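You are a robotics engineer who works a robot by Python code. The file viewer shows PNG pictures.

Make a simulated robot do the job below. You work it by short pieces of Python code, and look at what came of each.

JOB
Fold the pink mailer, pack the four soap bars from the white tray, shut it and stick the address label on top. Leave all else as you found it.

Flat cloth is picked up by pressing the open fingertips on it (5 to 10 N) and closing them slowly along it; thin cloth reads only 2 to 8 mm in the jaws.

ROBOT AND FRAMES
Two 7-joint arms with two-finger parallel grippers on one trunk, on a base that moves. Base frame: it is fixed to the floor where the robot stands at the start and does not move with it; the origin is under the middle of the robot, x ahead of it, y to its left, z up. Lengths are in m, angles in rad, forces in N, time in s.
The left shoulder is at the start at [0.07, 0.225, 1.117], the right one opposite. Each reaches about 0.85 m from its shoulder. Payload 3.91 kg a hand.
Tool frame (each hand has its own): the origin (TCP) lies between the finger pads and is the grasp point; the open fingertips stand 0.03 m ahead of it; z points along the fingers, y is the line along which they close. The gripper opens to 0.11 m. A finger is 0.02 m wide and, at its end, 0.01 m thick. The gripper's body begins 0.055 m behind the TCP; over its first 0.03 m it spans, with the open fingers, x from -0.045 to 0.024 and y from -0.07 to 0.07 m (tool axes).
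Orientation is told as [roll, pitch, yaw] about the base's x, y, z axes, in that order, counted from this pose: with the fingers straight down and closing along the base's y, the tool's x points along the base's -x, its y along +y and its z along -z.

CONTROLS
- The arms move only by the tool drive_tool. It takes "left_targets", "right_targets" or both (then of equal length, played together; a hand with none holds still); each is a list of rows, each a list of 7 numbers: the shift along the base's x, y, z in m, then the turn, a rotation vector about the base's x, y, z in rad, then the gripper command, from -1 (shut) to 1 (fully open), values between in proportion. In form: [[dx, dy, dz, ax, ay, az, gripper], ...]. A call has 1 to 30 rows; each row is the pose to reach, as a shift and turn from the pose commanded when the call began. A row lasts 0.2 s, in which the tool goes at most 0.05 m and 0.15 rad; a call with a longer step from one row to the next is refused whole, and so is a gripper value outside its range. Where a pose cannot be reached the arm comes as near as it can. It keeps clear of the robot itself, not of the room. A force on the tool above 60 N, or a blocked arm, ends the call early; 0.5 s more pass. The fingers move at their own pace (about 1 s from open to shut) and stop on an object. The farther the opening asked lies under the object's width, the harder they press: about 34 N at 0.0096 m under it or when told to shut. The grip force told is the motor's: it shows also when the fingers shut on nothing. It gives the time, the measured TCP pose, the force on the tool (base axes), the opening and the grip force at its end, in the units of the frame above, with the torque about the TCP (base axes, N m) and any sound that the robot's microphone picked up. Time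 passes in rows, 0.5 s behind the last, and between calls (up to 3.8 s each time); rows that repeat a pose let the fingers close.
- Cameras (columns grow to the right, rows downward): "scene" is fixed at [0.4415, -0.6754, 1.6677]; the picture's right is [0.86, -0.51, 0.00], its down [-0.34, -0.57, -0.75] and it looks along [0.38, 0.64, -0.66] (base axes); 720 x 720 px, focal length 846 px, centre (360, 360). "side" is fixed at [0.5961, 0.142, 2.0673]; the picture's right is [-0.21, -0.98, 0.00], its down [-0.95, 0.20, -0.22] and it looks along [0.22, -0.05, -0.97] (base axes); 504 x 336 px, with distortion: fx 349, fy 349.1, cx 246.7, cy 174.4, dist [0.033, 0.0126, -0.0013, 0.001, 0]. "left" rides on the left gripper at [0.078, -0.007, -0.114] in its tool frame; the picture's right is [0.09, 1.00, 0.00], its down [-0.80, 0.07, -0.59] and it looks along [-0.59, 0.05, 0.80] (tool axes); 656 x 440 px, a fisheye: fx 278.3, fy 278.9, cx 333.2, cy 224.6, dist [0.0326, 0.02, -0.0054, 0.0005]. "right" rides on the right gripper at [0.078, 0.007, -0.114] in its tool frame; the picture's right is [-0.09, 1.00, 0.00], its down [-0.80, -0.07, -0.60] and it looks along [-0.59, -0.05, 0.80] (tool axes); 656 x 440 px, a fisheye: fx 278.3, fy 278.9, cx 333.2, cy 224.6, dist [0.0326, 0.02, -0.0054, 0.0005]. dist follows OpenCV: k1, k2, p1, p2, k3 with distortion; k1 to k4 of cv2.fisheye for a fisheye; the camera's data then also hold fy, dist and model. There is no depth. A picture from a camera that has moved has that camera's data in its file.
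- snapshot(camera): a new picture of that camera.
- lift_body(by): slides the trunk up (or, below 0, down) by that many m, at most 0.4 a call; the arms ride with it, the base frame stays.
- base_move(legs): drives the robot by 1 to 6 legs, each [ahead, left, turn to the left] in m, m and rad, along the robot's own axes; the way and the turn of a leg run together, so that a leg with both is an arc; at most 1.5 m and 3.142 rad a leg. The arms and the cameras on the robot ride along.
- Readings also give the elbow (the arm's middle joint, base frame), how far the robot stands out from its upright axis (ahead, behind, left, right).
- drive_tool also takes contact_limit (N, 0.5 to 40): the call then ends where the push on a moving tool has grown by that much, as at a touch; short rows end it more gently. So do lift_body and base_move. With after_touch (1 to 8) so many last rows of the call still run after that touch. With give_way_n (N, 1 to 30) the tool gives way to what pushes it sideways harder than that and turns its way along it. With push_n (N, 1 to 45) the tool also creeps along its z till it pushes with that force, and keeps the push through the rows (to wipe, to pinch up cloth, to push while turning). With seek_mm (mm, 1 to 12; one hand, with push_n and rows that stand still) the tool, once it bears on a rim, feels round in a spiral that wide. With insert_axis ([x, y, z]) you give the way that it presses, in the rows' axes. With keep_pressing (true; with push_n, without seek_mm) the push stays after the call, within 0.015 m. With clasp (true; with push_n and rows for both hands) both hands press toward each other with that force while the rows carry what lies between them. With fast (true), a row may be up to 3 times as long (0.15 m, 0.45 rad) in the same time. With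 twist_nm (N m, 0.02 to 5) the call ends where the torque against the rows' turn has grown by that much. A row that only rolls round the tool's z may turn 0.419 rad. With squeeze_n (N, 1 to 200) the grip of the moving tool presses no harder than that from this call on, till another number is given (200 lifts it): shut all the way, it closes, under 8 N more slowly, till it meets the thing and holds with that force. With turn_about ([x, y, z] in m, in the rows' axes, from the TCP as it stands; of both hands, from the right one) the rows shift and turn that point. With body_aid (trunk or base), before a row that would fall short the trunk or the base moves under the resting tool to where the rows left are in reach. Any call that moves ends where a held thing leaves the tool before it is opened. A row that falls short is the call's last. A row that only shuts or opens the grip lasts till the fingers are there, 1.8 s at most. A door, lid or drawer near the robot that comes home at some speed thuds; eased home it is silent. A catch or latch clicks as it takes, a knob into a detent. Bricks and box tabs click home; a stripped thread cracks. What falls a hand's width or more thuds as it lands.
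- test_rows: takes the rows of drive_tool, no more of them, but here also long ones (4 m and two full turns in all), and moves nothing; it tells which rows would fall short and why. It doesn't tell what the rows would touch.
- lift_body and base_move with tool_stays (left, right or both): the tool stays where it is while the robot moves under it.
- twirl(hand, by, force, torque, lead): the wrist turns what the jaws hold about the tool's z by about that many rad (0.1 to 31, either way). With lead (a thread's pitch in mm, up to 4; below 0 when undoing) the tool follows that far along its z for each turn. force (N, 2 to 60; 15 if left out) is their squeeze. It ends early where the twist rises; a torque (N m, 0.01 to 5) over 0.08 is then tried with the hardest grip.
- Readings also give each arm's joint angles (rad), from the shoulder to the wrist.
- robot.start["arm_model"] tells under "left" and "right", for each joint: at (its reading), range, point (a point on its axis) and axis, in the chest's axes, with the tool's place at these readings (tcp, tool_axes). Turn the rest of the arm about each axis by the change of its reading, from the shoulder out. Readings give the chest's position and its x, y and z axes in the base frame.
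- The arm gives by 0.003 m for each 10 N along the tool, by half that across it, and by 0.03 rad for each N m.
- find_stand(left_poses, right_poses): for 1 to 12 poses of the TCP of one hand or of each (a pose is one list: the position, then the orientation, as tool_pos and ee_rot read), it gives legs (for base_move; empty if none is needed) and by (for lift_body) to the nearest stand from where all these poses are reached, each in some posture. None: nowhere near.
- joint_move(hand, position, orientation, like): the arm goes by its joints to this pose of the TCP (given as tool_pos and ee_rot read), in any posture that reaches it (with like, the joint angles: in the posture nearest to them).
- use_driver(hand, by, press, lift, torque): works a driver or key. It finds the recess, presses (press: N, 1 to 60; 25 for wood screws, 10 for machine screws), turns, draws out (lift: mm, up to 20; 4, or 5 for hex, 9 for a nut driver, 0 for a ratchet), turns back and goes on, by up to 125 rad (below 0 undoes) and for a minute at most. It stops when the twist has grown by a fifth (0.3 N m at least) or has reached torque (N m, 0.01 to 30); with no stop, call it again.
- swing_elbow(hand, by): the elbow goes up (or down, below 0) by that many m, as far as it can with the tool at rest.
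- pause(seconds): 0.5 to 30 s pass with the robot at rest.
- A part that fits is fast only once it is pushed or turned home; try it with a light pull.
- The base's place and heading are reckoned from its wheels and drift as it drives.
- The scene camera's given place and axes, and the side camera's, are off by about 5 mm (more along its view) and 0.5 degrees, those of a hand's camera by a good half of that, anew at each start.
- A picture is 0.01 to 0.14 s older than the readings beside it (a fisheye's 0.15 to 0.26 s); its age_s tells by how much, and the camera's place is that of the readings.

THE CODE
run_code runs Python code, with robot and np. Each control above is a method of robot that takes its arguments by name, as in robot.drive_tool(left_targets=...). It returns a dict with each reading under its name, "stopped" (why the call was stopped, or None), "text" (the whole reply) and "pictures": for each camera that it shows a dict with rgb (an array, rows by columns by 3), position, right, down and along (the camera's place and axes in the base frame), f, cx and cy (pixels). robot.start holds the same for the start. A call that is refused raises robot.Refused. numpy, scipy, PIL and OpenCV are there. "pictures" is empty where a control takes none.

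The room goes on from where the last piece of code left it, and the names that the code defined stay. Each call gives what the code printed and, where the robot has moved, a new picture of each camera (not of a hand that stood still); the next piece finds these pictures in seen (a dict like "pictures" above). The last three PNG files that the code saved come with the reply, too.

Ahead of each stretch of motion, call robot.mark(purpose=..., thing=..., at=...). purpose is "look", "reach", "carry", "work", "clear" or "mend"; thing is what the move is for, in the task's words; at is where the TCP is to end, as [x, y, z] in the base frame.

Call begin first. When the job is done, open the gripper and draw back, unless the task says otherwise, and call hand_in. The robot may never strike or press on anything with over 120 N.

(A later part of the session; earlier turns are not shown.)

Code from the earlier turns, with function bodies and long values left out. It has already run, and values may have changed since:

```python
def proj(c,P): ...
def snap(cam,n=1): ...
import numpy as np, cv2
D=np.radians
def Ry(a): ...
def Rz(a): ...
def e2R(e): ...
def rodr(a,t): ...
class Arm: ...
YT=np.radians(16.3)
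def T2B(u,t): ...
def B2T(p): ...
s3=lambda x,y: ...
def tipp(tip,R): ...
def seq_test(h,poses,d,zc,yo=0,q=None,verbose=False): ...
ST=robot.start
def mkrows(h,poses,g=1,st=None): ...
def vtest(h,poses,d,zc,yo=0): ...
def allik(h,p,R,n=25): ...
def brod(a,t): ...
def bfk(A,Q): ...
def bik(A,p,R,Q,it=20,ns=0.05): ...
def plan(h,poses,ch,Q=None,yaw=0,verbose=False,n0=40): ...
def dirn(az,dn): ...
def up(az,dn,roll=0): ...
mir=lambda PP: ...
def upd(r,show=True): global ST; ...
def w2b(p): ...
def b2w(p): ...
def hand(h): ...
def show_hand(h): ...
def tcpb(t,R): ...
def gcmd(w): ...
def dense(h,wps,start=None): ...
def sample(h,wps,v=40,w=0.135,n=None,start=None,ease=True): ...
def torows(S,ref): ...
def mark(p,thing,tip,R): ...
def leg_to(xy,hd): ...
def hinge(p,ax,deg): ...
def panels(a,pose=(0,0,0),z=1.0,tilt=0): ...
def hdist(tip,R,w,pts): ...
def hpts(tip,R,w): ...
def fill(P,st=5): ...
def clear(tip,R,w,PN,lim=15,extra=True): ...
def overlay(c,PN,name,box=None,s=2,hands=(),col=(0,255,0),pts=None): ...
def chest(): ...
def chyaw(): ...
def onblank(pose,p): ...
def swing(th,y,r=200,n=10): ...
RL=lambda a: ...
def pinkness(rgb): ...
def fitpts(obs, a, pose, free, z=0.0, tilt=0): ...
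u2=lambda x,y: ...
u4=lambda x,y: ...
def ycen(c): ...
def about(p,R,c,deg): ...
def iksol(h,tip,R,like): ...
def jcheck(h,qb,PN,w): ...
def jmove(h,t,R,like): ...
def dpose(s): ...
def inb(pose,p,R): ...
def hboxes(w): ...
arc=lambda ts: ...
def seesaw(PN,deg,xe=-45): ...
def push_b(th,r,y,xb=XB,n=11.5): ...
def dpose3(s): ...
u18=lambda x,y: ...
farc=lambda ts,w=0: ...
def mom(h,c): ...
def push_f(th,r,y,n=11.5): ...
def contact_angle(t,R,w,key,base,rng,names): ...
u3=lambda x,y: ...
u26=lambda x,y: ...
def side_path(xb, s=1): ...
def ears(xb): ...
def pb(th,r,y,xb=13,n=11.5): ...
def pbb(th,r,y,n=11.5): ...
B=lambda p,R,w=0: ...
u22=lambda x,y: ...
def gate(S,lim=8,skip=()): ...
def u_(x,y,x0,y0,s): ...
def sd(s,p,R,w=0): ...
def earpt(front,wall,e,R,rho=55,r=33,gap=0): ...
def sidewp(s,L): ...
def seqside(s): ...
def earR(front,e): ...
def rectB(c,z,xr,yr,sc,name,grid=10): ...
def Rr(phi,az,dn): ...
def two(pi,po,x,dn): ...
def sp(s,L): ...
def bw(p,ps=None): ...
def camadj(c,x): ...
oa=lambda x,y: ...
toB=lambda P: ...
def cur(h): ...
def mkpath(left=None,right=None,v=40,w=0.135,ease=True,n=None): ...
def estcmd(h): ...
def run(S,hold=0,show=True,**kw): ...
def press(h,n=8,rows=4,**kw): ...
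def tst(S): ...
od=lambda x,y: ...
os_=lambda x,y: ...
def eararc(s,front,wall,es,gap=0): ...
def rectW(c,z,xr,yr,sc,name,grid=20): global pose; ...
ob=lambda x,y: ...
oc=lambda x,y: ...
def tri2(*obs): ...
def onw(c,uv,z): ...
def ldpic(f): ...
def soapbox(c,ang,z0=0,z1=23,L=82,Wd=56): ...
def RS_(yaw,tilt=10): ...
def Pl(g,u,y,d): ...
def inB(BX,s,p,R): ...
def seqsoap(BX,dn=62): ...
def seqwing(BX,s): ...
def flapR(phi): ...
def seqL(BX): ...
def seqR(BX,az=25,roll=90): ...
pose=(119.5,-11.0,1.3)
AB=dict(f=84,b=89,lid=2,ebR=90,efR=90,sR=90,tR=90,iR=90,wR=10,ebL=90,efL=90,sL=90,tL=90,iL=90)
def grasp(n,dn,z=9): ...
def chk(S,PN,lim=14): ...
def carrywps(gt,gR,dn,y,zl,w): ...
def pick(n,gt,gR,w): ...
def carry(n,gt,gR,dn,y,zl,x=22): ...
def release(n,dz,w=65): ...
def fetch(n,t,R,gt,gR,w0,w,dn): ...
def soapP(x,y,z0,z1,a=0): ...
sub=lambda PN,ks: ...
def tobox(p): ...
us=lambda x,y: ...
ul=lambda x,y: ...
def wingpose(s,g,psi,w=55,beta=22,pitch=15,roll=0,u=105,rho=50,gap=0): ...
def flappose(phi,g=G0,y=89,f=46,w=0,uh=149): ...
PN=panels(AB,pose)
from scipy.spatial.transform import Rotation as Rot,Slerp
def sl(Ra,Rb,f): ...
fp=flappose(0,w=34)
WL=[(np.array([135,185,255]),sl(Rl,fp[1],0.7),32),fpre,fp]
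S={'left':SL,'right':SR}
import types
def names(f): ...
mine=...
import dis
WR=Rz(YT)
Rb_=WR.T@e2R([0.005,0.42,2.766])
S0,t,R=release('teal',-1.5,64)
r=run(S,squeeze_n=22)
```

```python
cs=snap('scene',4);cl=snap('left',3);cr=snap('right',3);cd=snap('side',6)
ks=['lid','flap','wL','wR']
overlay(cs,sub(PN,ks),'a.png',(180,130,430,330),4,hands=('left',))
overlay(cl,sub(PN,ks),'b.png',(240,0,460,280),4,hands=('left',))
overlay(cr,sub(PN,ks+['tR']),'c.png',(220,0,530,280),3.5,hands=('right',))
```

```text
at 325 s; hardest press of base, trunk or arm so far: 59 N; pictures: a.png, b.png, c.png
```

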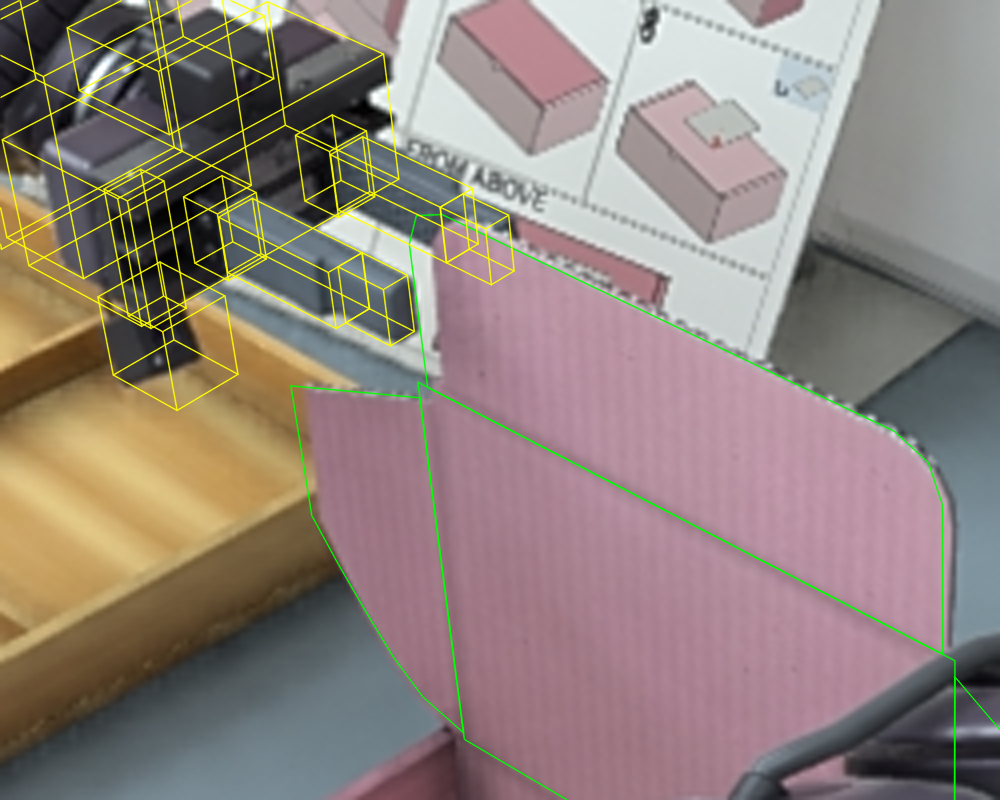

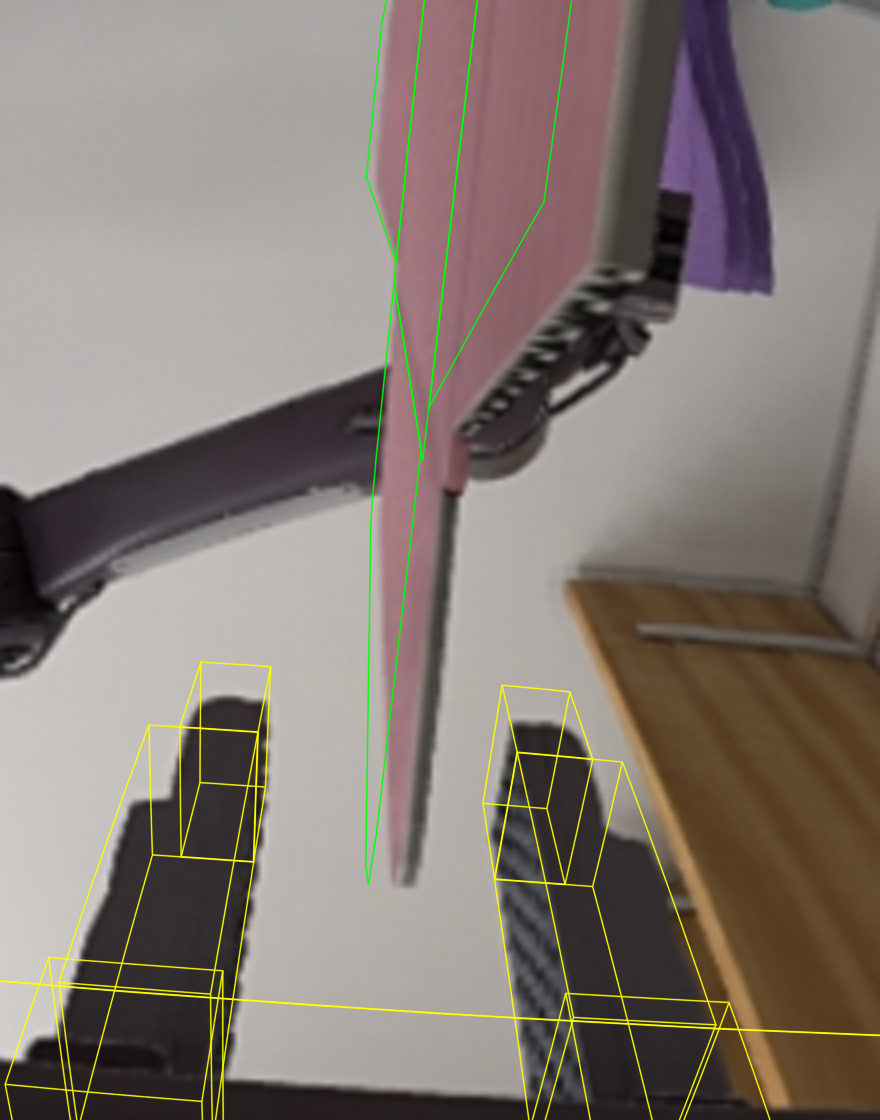

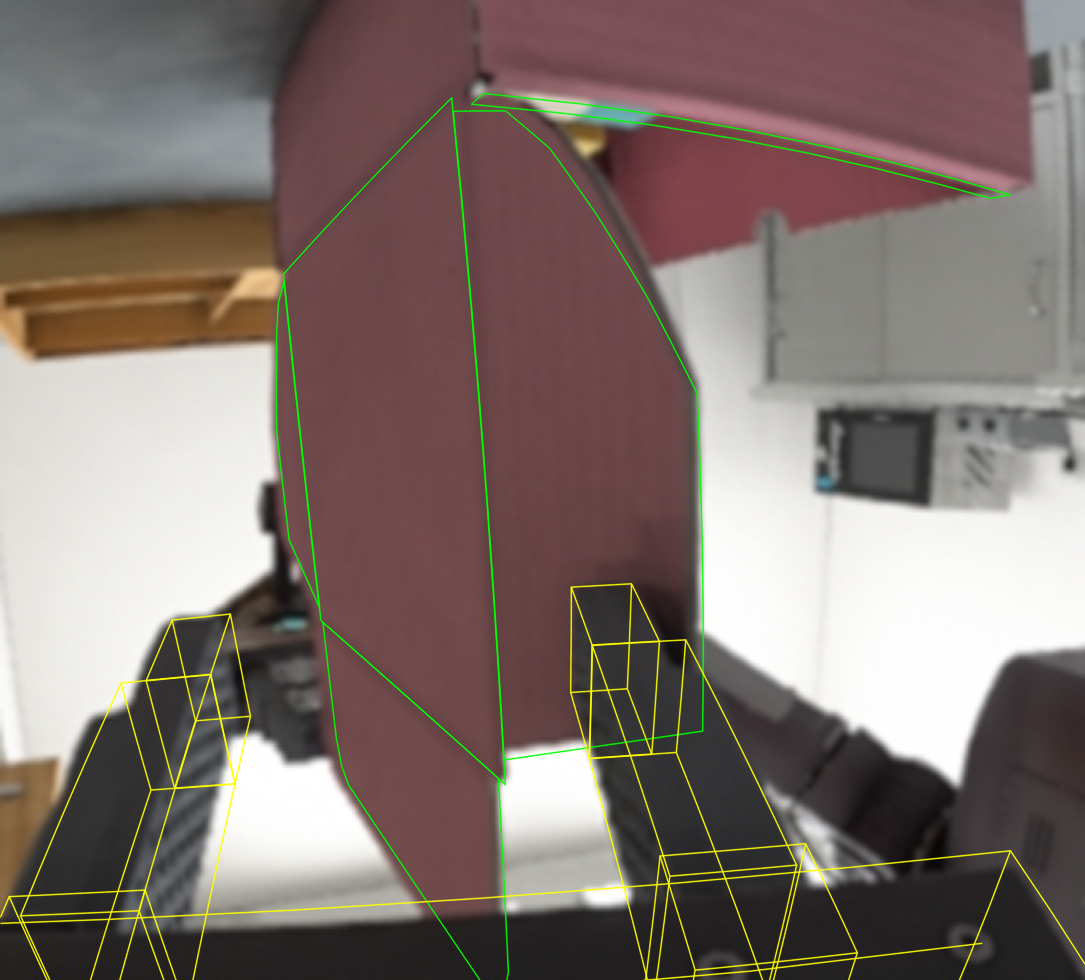

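```python
G0=2.2
def flappose(phi,w=0,f=45.5,y=89,hx=71.3,hz=224.5):
    a=D(phi+G0)
    return B((hx-f*np.sin(a),y,hz+f*np.cos(a)),flapR(phi+G0),w)
def wp(s,g,psi,**k):
    k.setdefault('beta',17+5*np.clip((psi-9)/70,0,1));return wingpose(s,g,psi,roll=180,**k)
n=19
fr=[0.5-0.5*np.cos(np.pi*(i+1)/n) for i in range(n)];fr=[0.25*a+0.75*(i+1)/n for i,a in enumerate(fr)]
SL=[flappose(128*a) for a in fr]
SR=[wp(-1,G0,4+76*a) for a in fr]
print(tobox(flappose(0)[0]),tobox(cur('left')[0]),tobox(cur('right')[0]),tobox(SR[0][0]),tobox(SR[-1][0]))
for i in range(0,n,3):
    A2=dict(AB);A2.update(lid=3.2,flap=128*fr[i],wR=max(10,4+76*fr[i]))
    P2=panels(A2,pose);print(i,clear(*SL[i],P2,12),clear(*SR[i],P2,12))
print(panels(dict(AB,flap=90),pose)['flap'].round(0)[3])
tst({'left':[flappose(0)]+SL,'right':SR})
```

```text
[ 69.5534  89.     269.9665] [ 66.7945  89.     269.7328] [ 106.1938 -152.2797  181.7003] [ 104.3861 -151.4952  181.1487] [  54.2564 -112.0018  179.2229]
0 {'flap:fing': 0} {'wR:fing': 5}
3 {'flap:fing': 0} {'wR:fing': 2}
6 {'flap:fing': 0} {'wR:fing': 1}
9 {'flap:fing': 0} {'wR:fing': 1}
12 {'flap:fing': 0} {'wR:fing': 1}
15 {'flap:fing': 0, 'wL:BODY': 1} {'lid:fing': 9, 'wR:fing': 1}
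18 {'flap:fing': 0, 'wL:BODY': -3} {'lid:fing': 7, 'wR:fing': 2}
[121.  90. 221.]
left 20 rows / 1 : every row is in reach
right 19 rows / 1 : every row is in reach
at 325 s; hardest press of base, trunk or arm so far: 59 N; pictures: scene, side
```

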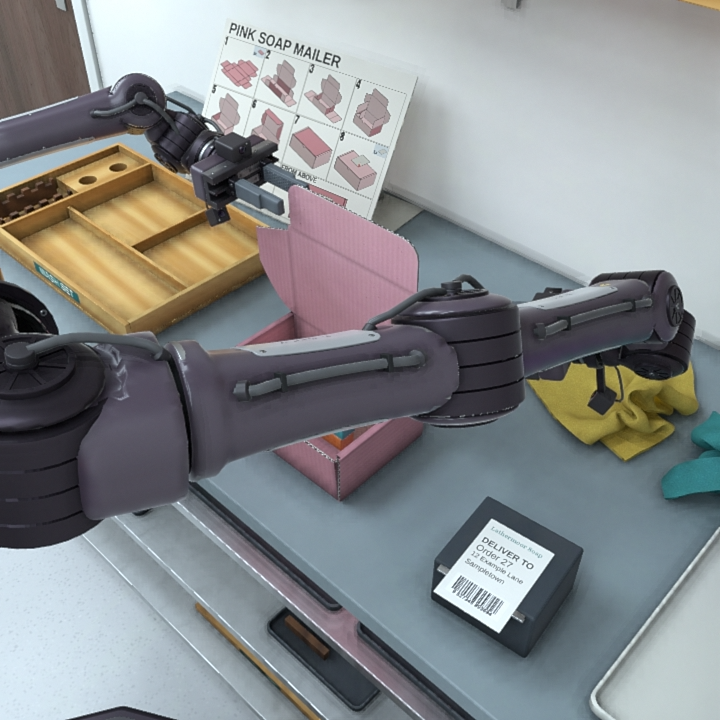

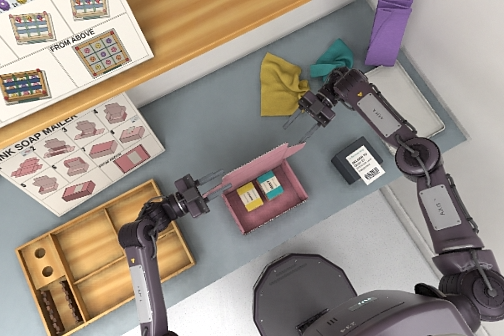

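```python
FY=93
SL=[flappose(126*a,y=FY) for a in fr]
print(clear(*SL[-1],panels(dict(AB,lid=3.2,flap=126),pose),12))
f0=flappose(0,y=FY)
mark('work',"mailer's lid flap and right wing",*SL[-1][:2])
r=run({'left':[(f0[0],f0[1],20),f0,f0]},squeeze_n=22)
assert not r['stopped'] and 0.0005<ST['left_gripper_width']<0.006
r=run({'left':SL,'right':SR},contact_limit=16)
```

```text
{'flap:fing': 0, 'wL:BODY': 1}
t 326.7 stopped: None
   left_mean force : [0.03, 0.68, 0.06]
   right_mean force : [-0.15, -0.1, -0.3]
   left joints allow a turn about the tool's z of : [4.887, -2.793]
   hardest press of base, trunk or arm so far : 59 N
   stops so far : 1, the hardest at 98 N
   left tip [185.2  84.1 271.6] z [ 0.02 -1.    0.  ] x [ 0.04 -0.   -1.  ] F [0.2 1.7 0.4] T [ 0.03 -0.04 -0.1 ] w 0.0019 gf 20.5 q [ 0.82  0.78 -0.74  1.32 -1.03  0.92  0.49]
   right tip [ 226.  -160.3  182.4] z [-0.28  0.92 -0.28] x [ 0.13 -0.25 -0.96] F [-0.6  0.7 -0.4] T [-0.01  0.    0.  ] w 0.0559 gf 0.0 q [ 1.42  0.38 -2.09  0.46 -0.61  1.75  0.47]
t 331.3 stopped: None
   left joints allow a turn about the tool's z of : [2.618, -5.061]
   right joints allow a turn about the tool's z of : [2.094, -4.363]
   hardest press of base, trunk or arm so far : 59 N
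   stops so far : 1, the hardest at 98 N
   left tip [151.9  84.5 197.4] z [ 0.01 -1.    0.  ] x [0.79 0.01 0.61] F [0.1 2.8 0. ] T [ 0.08  0.32 -0.28] w 0.0026 gf 21.8 q [ 0.88  0.95 -1.24  1.43 -0.38  1.06 -1.43]
   right tip [ 172.7 -121.8  179.5] z [-0.37  0.89 -0.27] x [ 0.13 -0.24 -0.96] F [ 0.9 -3.8  0.2] T [-0.02 -0.02  0.09] w 0.0558 gf 0.0 q [ 1.48  0.51 -2.01  0.85 -0.78  1.54  0.34]
at 331 s; hardest press of base, trunk or arm so far: 59 N; pictures: scene, right, left, side
```

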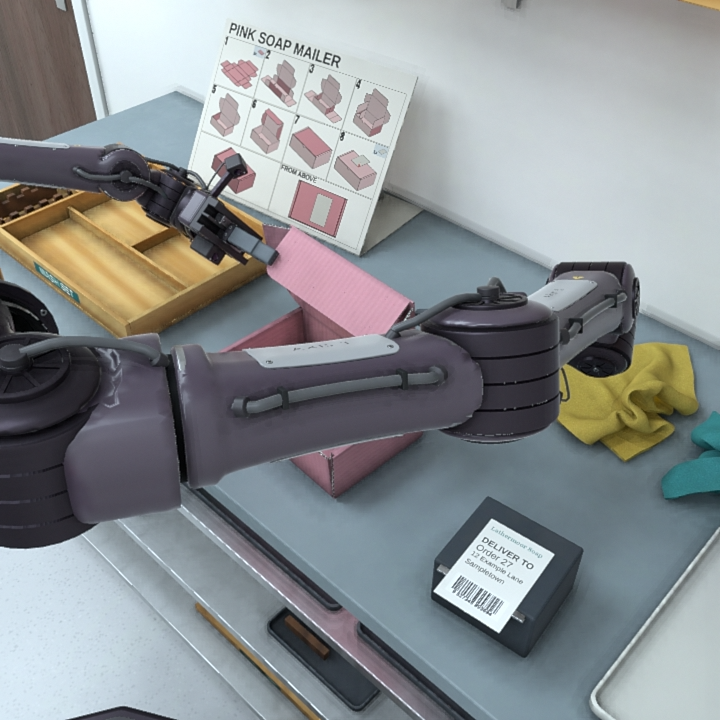

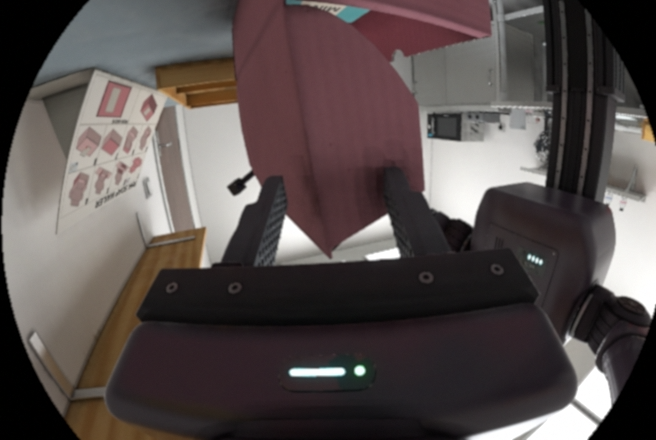

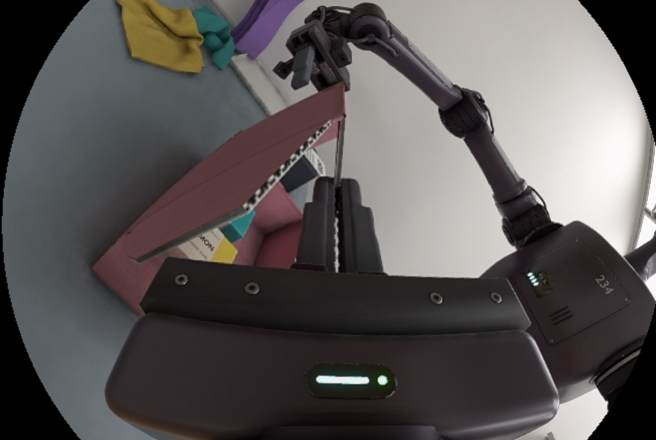

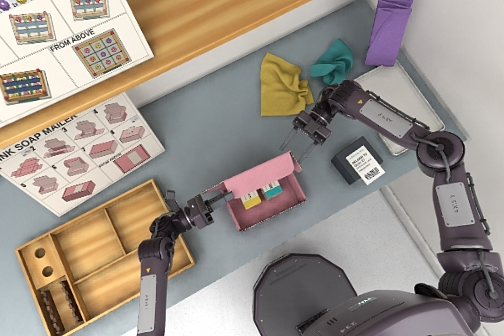

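```python
cs=snap('scene',4);cl=snap('left',3);cr=snap('right',3);cd=snap('side',8)
A2=dict(AB,lid=3.2,flap=126,wR=78);P2=panels(A2,pose)
ks=['lid','flap','wL','wR','front','tR','tL','sR']
overlay(cs,sub(P2,ks),'a.png',(200,200,460,510),3.5)
overlay(cd,sub(P2,ks),'b.png',(195,130,325,245),9,hands=('left','right'))
overlay(cr,sub(P2,ks),'c.png',(220,0,530,280),3.5,hands=('right',))
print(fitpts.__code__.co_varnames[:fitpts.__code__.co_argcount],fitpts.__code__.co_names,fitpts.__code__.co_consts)
```

```text
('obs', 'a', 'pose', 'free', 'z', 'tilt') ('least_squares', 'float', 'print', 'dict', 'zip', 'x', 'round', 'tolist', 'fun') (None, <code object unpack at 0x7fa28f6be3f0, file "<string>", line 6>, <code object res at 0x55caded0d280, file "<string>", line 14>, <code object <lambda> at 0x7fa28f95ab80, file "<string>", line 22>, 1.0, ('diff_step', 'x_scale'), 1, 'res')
at 331 s; hardest press of base, trunk or arm so far: 59 N; pictures: a.png, b.png, c.png
```

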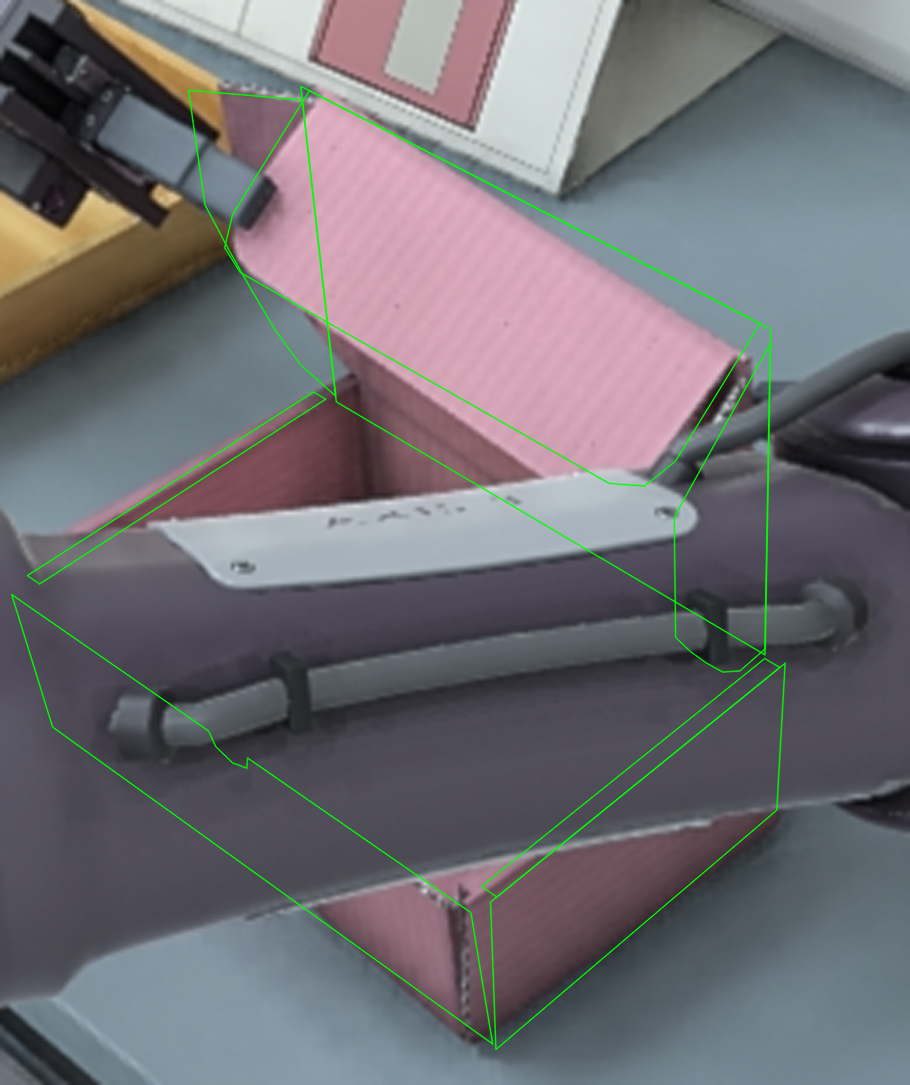

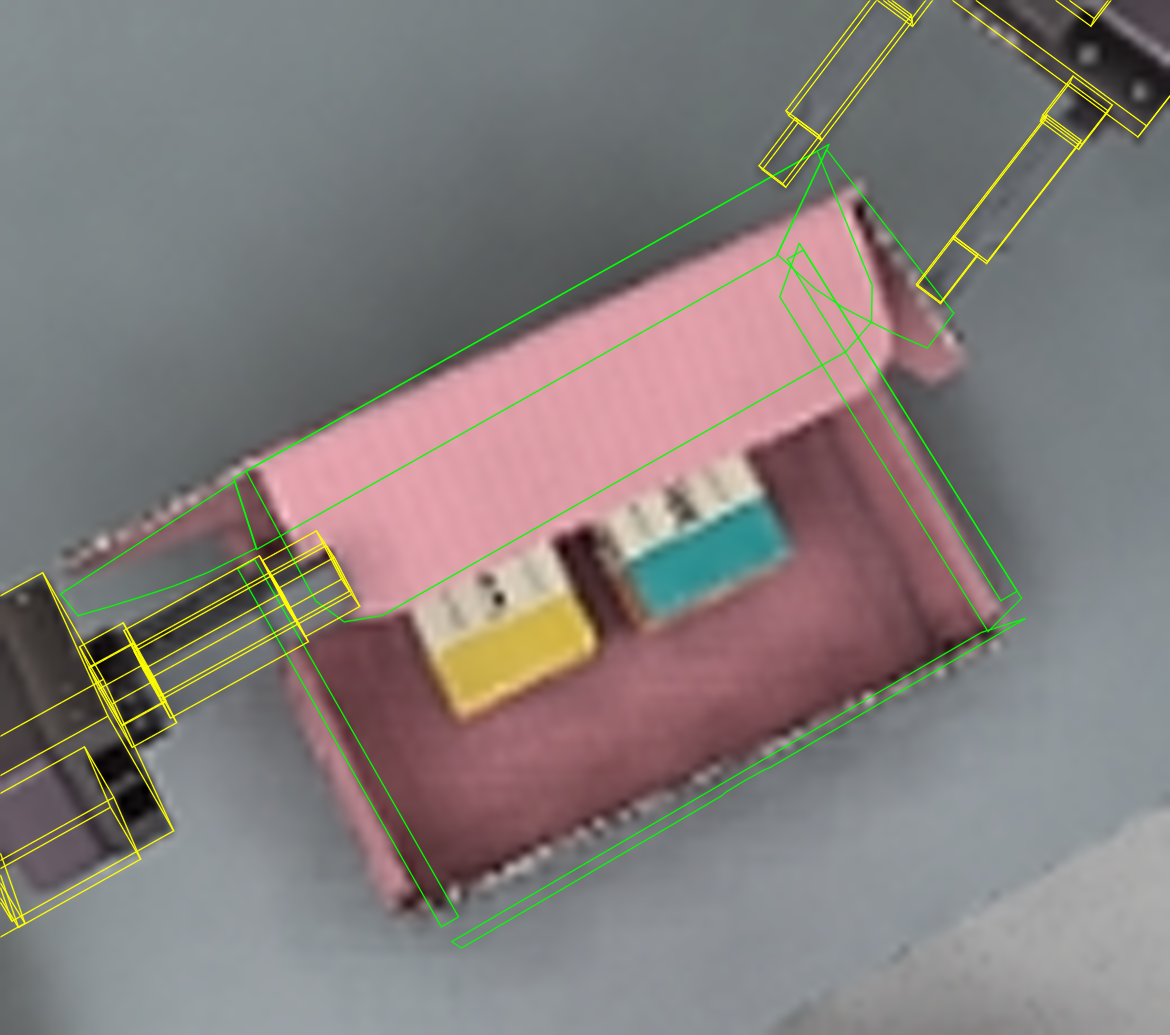

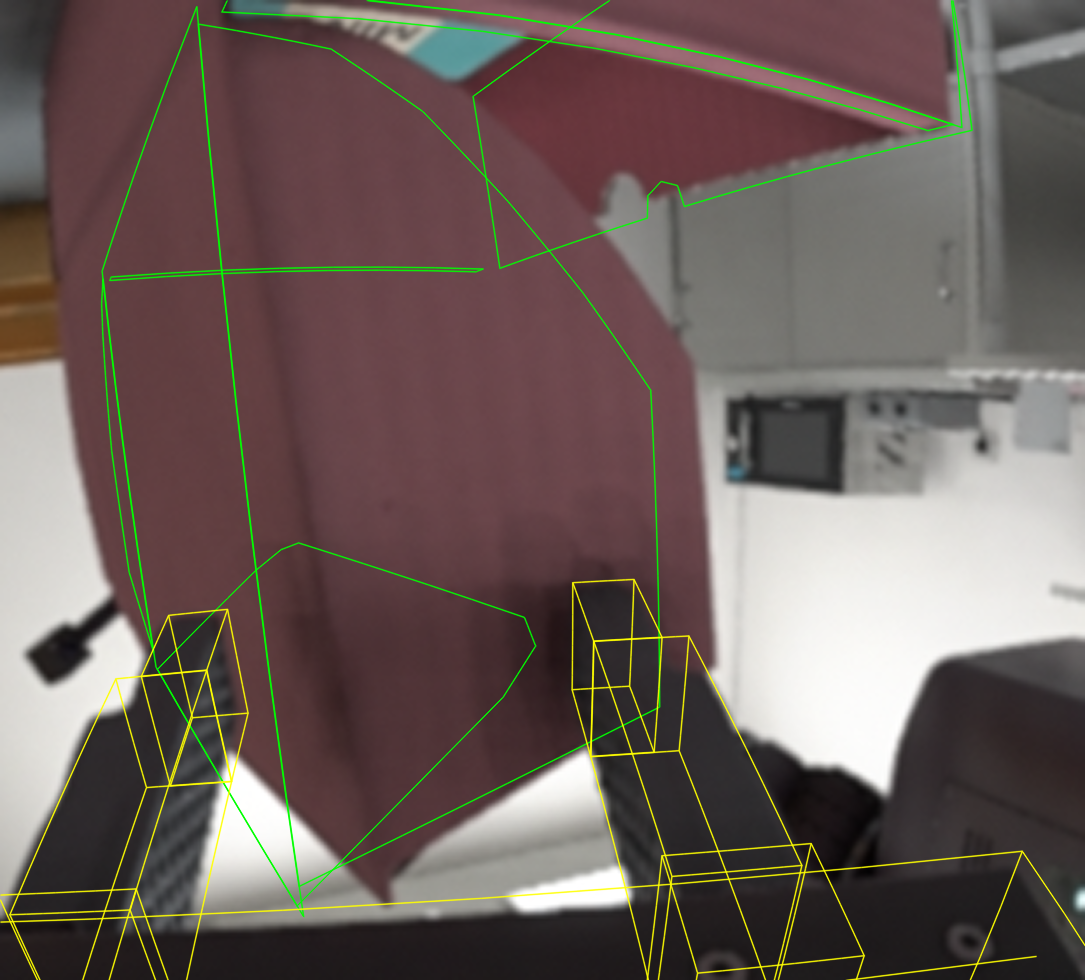

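```python
from scipy.optimize import least_squares
def projW(c,p): return np.ravel(proj(c,w2b(p)))[:2]
def fitbox(obs,A0,pose0,free):
    def un(x):
        A=dict(A0);A.update(dict(zip(free,x[3:])));return A,tuple(x[:3])
    def res_(x):
        A,ps=un(x);P=panels(A,ps);o=[]
        for c,uv,k,i,wt in obs:
            p=P[k][i];dist=np.linalg.norm(w2b(p)-c['position'])*1000
            o+=list((projW(c,p)-uv)*dist/c['f']*wt)
        return o
    x0=np.r_[pose0,[A0.get(k,0) for k in free]].astype(float)
    s_=least_squares(res_,x0,diff_step=None,loss='soft_l1',f_scale=2)
    print('pose',s_.x[:3].round(1),dict(zip(free,s_.x[3:].round(1))));print('res mm',np.reshape(s_.fun,(-1,2)).round(1).tolist())
    return un(s_.x)
ud=lambda x,y:u_(x,y,195,130,9);us=lambda x,y:u_(x,y,200,200,3.5);ur=lambda x,y:u_(x,y,220,0,3.5)
print({k:len(v) for k,v in P2.items()})
print(P2['front'].round(0),P2['sR'].round(0))
obs=[(cd,ud(408,912),'front',2,1),(cd,ud(1000,645),'front',8,1),(cd,ud(240,470),'lid',2,1),(cd,ud(860,188),'lid',3,1),(cd,ud(65,562),'wL',6,1),(cd,ud(963,352),'wR',6,1),
(cs,us(470,1036),'front',0,1),(cs,us(452,903),'front',8,1),(cs,us(748,360),'lid',3,1),(cs,us(315,92),'lid',2,1),(cs,us(220,88),'wL',6,1),(cs,us(360,380),'lid',1,1),
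(cr,ur(716,668),'wR',6,1),(cr,ur(693,360),'wR',5,1),(cr,ur(388,905),'lid',3,1)]
A3,pose3=fitbox(obs,A2,pose,['lid','wR','wL'])
```

```text
{'floor': 4, 'front': 9, 'back': 4, 'lid': 4, 'flap': 8, 'efL': 6, 'ebL': 6, 'wL': 8, 'sL': 4, 'tL': 4, 'iL': 12, 'slotL0': 4, 'slotL1': 4, 'efR': 6, 'ebR': 6, 'wR': 8, 'sR': 4, 'tR': 4, 'iR': 12, 'slotR0': 4, 'slotR1': 4}
[[  46. -130.    1.]
 [  41.  105.    1.]
 [  33.  105.   76.]
 [  35.   -3.   76.]
 [  36.   -5.   69.]
 [  37.  -13.   66.]
 [  37.  -21.   69.]
 [  36.  -23.   76.]
 [  38. -130.   76.]] [[  45. -133.    1.]
 [  45. -133.   77.]
 [ 199. -129.   77.]
 [ 199. -129.    1.]]
pose [127.   -9.   -3.7] {'lid': np.float64(8.4), 'wR': np.float64(77.1), 'wL': np.float64(1.7)}
res mm [[2.2, 1.1], [2.1, -3.0], [-0.6, -2.0], [0.4, -2.2], [-2.6, -0.0], [1.7, 0.7], [-0.4, -0.7], [-2.5, -0.5], [-0.8, -1.0], [-0.3, -1.4], [-2.1, -0.9], [6.2, 3.0], [0.0, -1.7], [-0.7, -1.1], [0.8, -1.1]]
at 331 s; hardest press of base, trunk or arm so far: 59 N; pictures: none, as the robot has not moved
```

```python
nb=12
fb=[(i+1)/nb for i in range(nb)]
SLb=[flappose(126-38*a,y=FY) for a in(0.1,0.28,0.48,0.68,0.86,1.0)]
Lopen=[flappose(88,y=FY,w=40),flappose(88,y=135,w=40)]
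pose_old=pose;pose=tuple(np.round(pose3,1));G1=7.0
def tolid(p,g):
    q=tobox(p)-[76.5,0,75];return np.array([-q[0]*np.sin(D(g))+q[2]*np.cos(D(g)),q[1],-q[0]*np.cos(D(g))-q[2]*np.sin(D(g))])
def tips(t,R,w,g):
    return [tolid(t+R[:,1]*sg*(w/2+e)+R[:,0]*k,g).round(1).tolist() for sg in(1,-1) for e in(0,10) for k in(-10,10)]
t,R=hand('right');print(tips(t,R,55.8,G1));print('z in lid frame',tolid(t+R[:,2],G1)-tolid(t,G1))
def clampose(s,g,psi,rho=45,u=104,pitch=12,beta=None,gap=0.5,w=None):
    """front pad's tip on the wing at rho, rear pad's tip just behind the lid"""
    if beta is None: beta=min(20,(180-psi)/2)
    R=up(-90-beta,pitch,180);ps=D(psi)
    n=np.array([np.cos(ps),np.sin(ps),0]);a=np.array([-np.sin(ps),np.cos(ps),0])
    yv=R[:,1]*np.sign(-R[0,1])
    P=np.array([76.5,110.5,75+u])+rho*a+1.5*n
    P=P-min((R[:,0]*k)@n for k in(-10,10))*n
    w_=((76.5+1.5+gap+abs(R[0,0])*10)-P[0])/abs(yv[0]) if w is None else w
    tip=P-yv*w_/2
    Rg=Ry(D(-g));tip=Rg@(tip-[76.5,0,75])+[76.5,0,75]
    return sd(s,tip,Rg@R,w_)
for psi in(77,90,110,130,150,165,178):
    c_=clampose(-1,G1,psi);print(psi,c_[0].round(1),round(c_[2],1),c_[1][:,2].round(2),clear(*c_,panels(dict(A3,flap=88,wR=psi),pose),12))
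print(cur('right')[0],cur('right')[1][:,2])
```

```text
[[118.6, -119.9, 35.8], [99.1, -124.5, 35.2], [119.4, -124.4, 44.7], [99.9, -129.0, 44.1], [114.1, -94.7, -13.8], [94.7, -99.3, -14.4], [113.4, -90.2, -22.7], [93.9, -94.8, -23.3]]
z in lid frame [-0.2195  0.8618  0.4572]
77 [ 163.2 -127.4  175.8] 48.7 [-0.25  0.94 -0.25] {'lid:fing': 3, 'wR:fing': 2}
90 [ 163.  -116.8  175.6] 50.8 [-0.25  0.94 -0.25] {'lid:fing': 3, 'wR:fing': 2}
110 [ 164.8 -101.3  175.7] 49.0 [-0.25  0.94 -0.25] {'lid:fing': 3, 'wR:fing': 2}
130 [169.2 -88.3 176.2] 41.3 [-0.25  0.94 -0.25] {'lid:fing': 2, 'wR:fing': 2}
150 [175.5 -81.2 176.9] 27.7 [-0.16  0.96 -0.24] {'lid:fing': 3, 'wR:fing': 2}
165 [180.9 -79.1 177.5] 15.8 [-0.04  0.97 -0.22] {'lid:fing': 3, 'wR:fing': 2}
178 [185.9 -78.5 178.2] 5.1 [ 0.07  0.98 -0.21] {'lid:fing': 2, 'wR:fing': 1}
[ 176.2835 -121.7421  179.2229] [-0.3719  0.8874 -0.2725]
at 331 s; hardest press of base, trunk or arm so far: 59 N; pictures: none, as the robot has not moved
```

```python
psis=[79,82,87,94,103,113,124,135,146,156,165,173,178]
SR=[]
for i,p_ in enumerate(psis):
    be=min(27-7*min(1,(p_-77)/40),(180-p_)/2)
    SR.append(clampose(-1,G1,p_,rho=37+1.5*i/12,u=108.5,pitch=13,beta=be,gap=max(0.5,11-3*i)))
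SR.append((SR[-1][0],SR[-1][1],0))
SL=SLb+[SLb[-1]]*(len(SR)-len(SLb))
prev=cur('right')
for a in SR:
    print(a[0].round(1),round(a[2],1),round(np.linalg.norm(Rot.from_matrix(a[1]@prev[1].T).as_rotvec()),3));prev=a
print(clear(*SR[-1],panels(dict(A3,flap=88,wR=178),pose),15))
tst({'left':SL,'right':SR})
```

```text
[ 172.2 -121.   181.3] 55.0 0.074
[ 170.4 -119.8  181.1] 52.1 0.009
[ 168.7 -117.5  180.9] 49.2 0.015
[ 167.2 -113.8  180.7] 45.9 0.021
[ 166.8 -108.8  180.6] 43.4 0.027
[ 167.9 -103.2  180.7] 41.3 0.031
[169.7 -97.2 180.9] 37.9 0.012
[172.2 -91.9 181.1] 33.3 0.0
[175.1 -88.5 181.4] 26.9 0.052
[178.  -86.8 181.8] 20.2 0.087
[180.8 -85.7 182.1] 14.0 0.079
[183.4 -85.2 182.4] 8.5 0.07
[185.1 -84.9 182.6] 4.9 0.044
[185.1 -84.9 182.6] 0 0.0
{'lid:fing': 0, 'wR:fing': -1}
left 14 rows / 1 : every row is in reach
right 14 rows / 1 : every row is in reach
at 331 s; hardest press of base, trunk or arm so far: 59 N; pictures: scene, side
```

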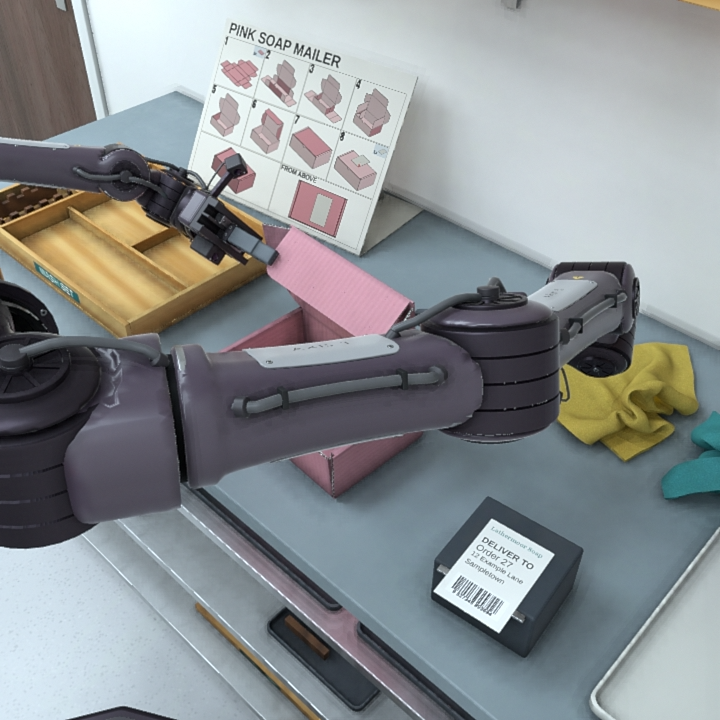

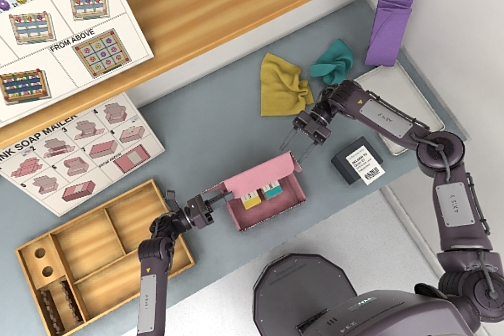

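```python
ws=[55,55,51.5,48.2,45,41.8,38.2,33.3,26.9,20.2,14,8.5,4.9]
SR=[]
for i,p_ in enumerate(psis):
    be=min(27-7*min(1,(p_-77)/40),(180-p_)/2)
    SR.append(clampose(-1,G1,p_,rho=37+1.5*i/12,u=108.5,pitch=13,beta=be,w=ws[i]))
SR.append((SR[-1][0],SR[-1][1],0))
mark('work',"mailer's right wing",*SR[-1][:2])
r=run({'left':SL,'right':SR},contact_limit=15,squeeze_n=26)
```

```text
t 335.1 stopped: None
   left joints allow a turn about the tool's z of : [3.142, -4.363]
   right joints allow a turn about the tool's z of : [2.793, -4.538]
   hardest press of base, trunk or arm so far : 59 N
   stops so far : 1, the hardest at 98 N
   left tip [141.6  84.8 225.3] z [ 0.02 -1.   -0.  ] x [ 1.    0.02 -0.  ] F [1.2 3.4 0.3] T [0.07 0.16 0.05] w 0.0021 gf 21.1 q [ 0.76  0.98 -1.01  1.52 -0.55  1.   -0.82]
   right tip [180.9 -83.8 181.9] z [ 0.07  0.97 -0.23] x [ 0.1  -0.24 -0.97] F [-2.  -3.4  0.5] T [-0.15  0.18  0.27] w 0.0071 gf 27.3 q [ 0.99  0.87 -1.23  1.41 -0.63  0.81  0.61]
at 335 s; hardest press of base, trunk or arm so far: 59 N; pictures: scene, right, left, side
```

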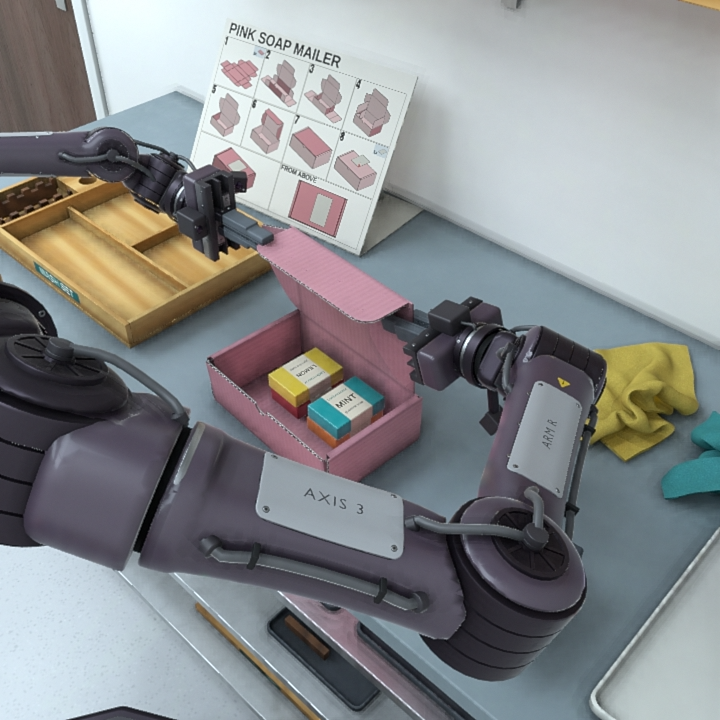

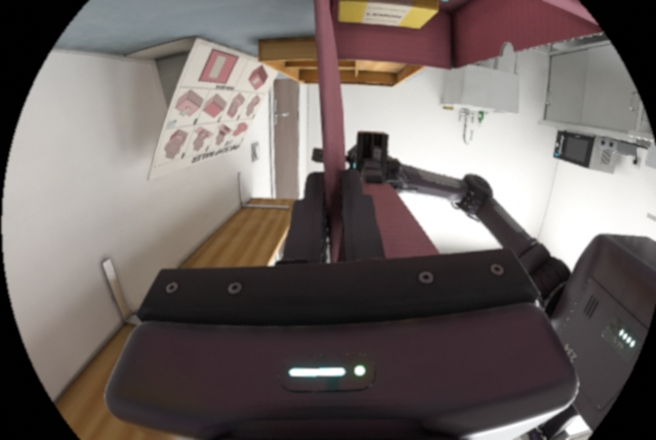

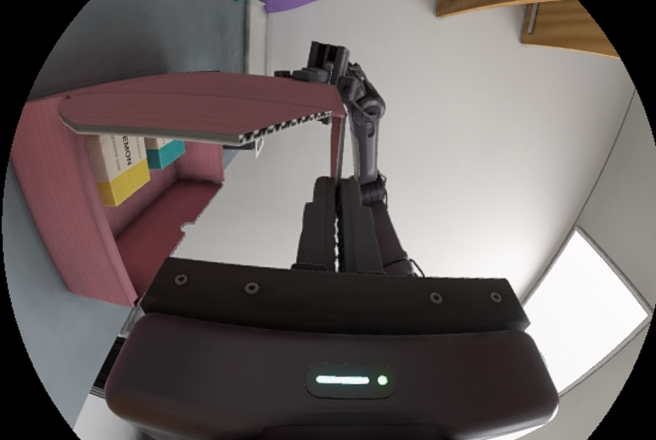

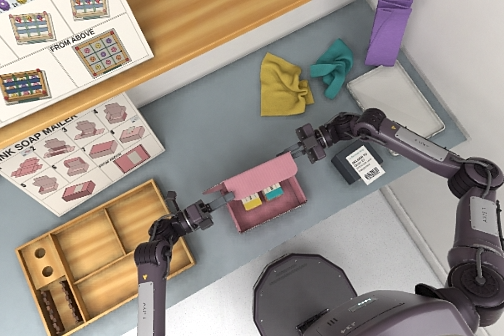

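```python
cs=snap('scene',4);cl=snap('left',3);cd=snap('side',8)
A2=dict(A3,flap=83,wR=176);P2=panels(A2,pose)
ks=['lid','flap','wL','front','tR','tL','sR']
overlay(cs,sub(P2,ks),'a.png',(190,200,450,510),3.5)
overlay(cd,sub(P2,ks),'b.png',(195,130,325,245),9,hands=('left','right'))
overlay(cl,sub(P2,ks+['sL']),'c.png',(0,40,400,320),3.2,hands=('left',))
```

```text
at 335 s; hardest press of base, trunk or arm so far: 59 N; pictures: a.png, b.png, c.png
```

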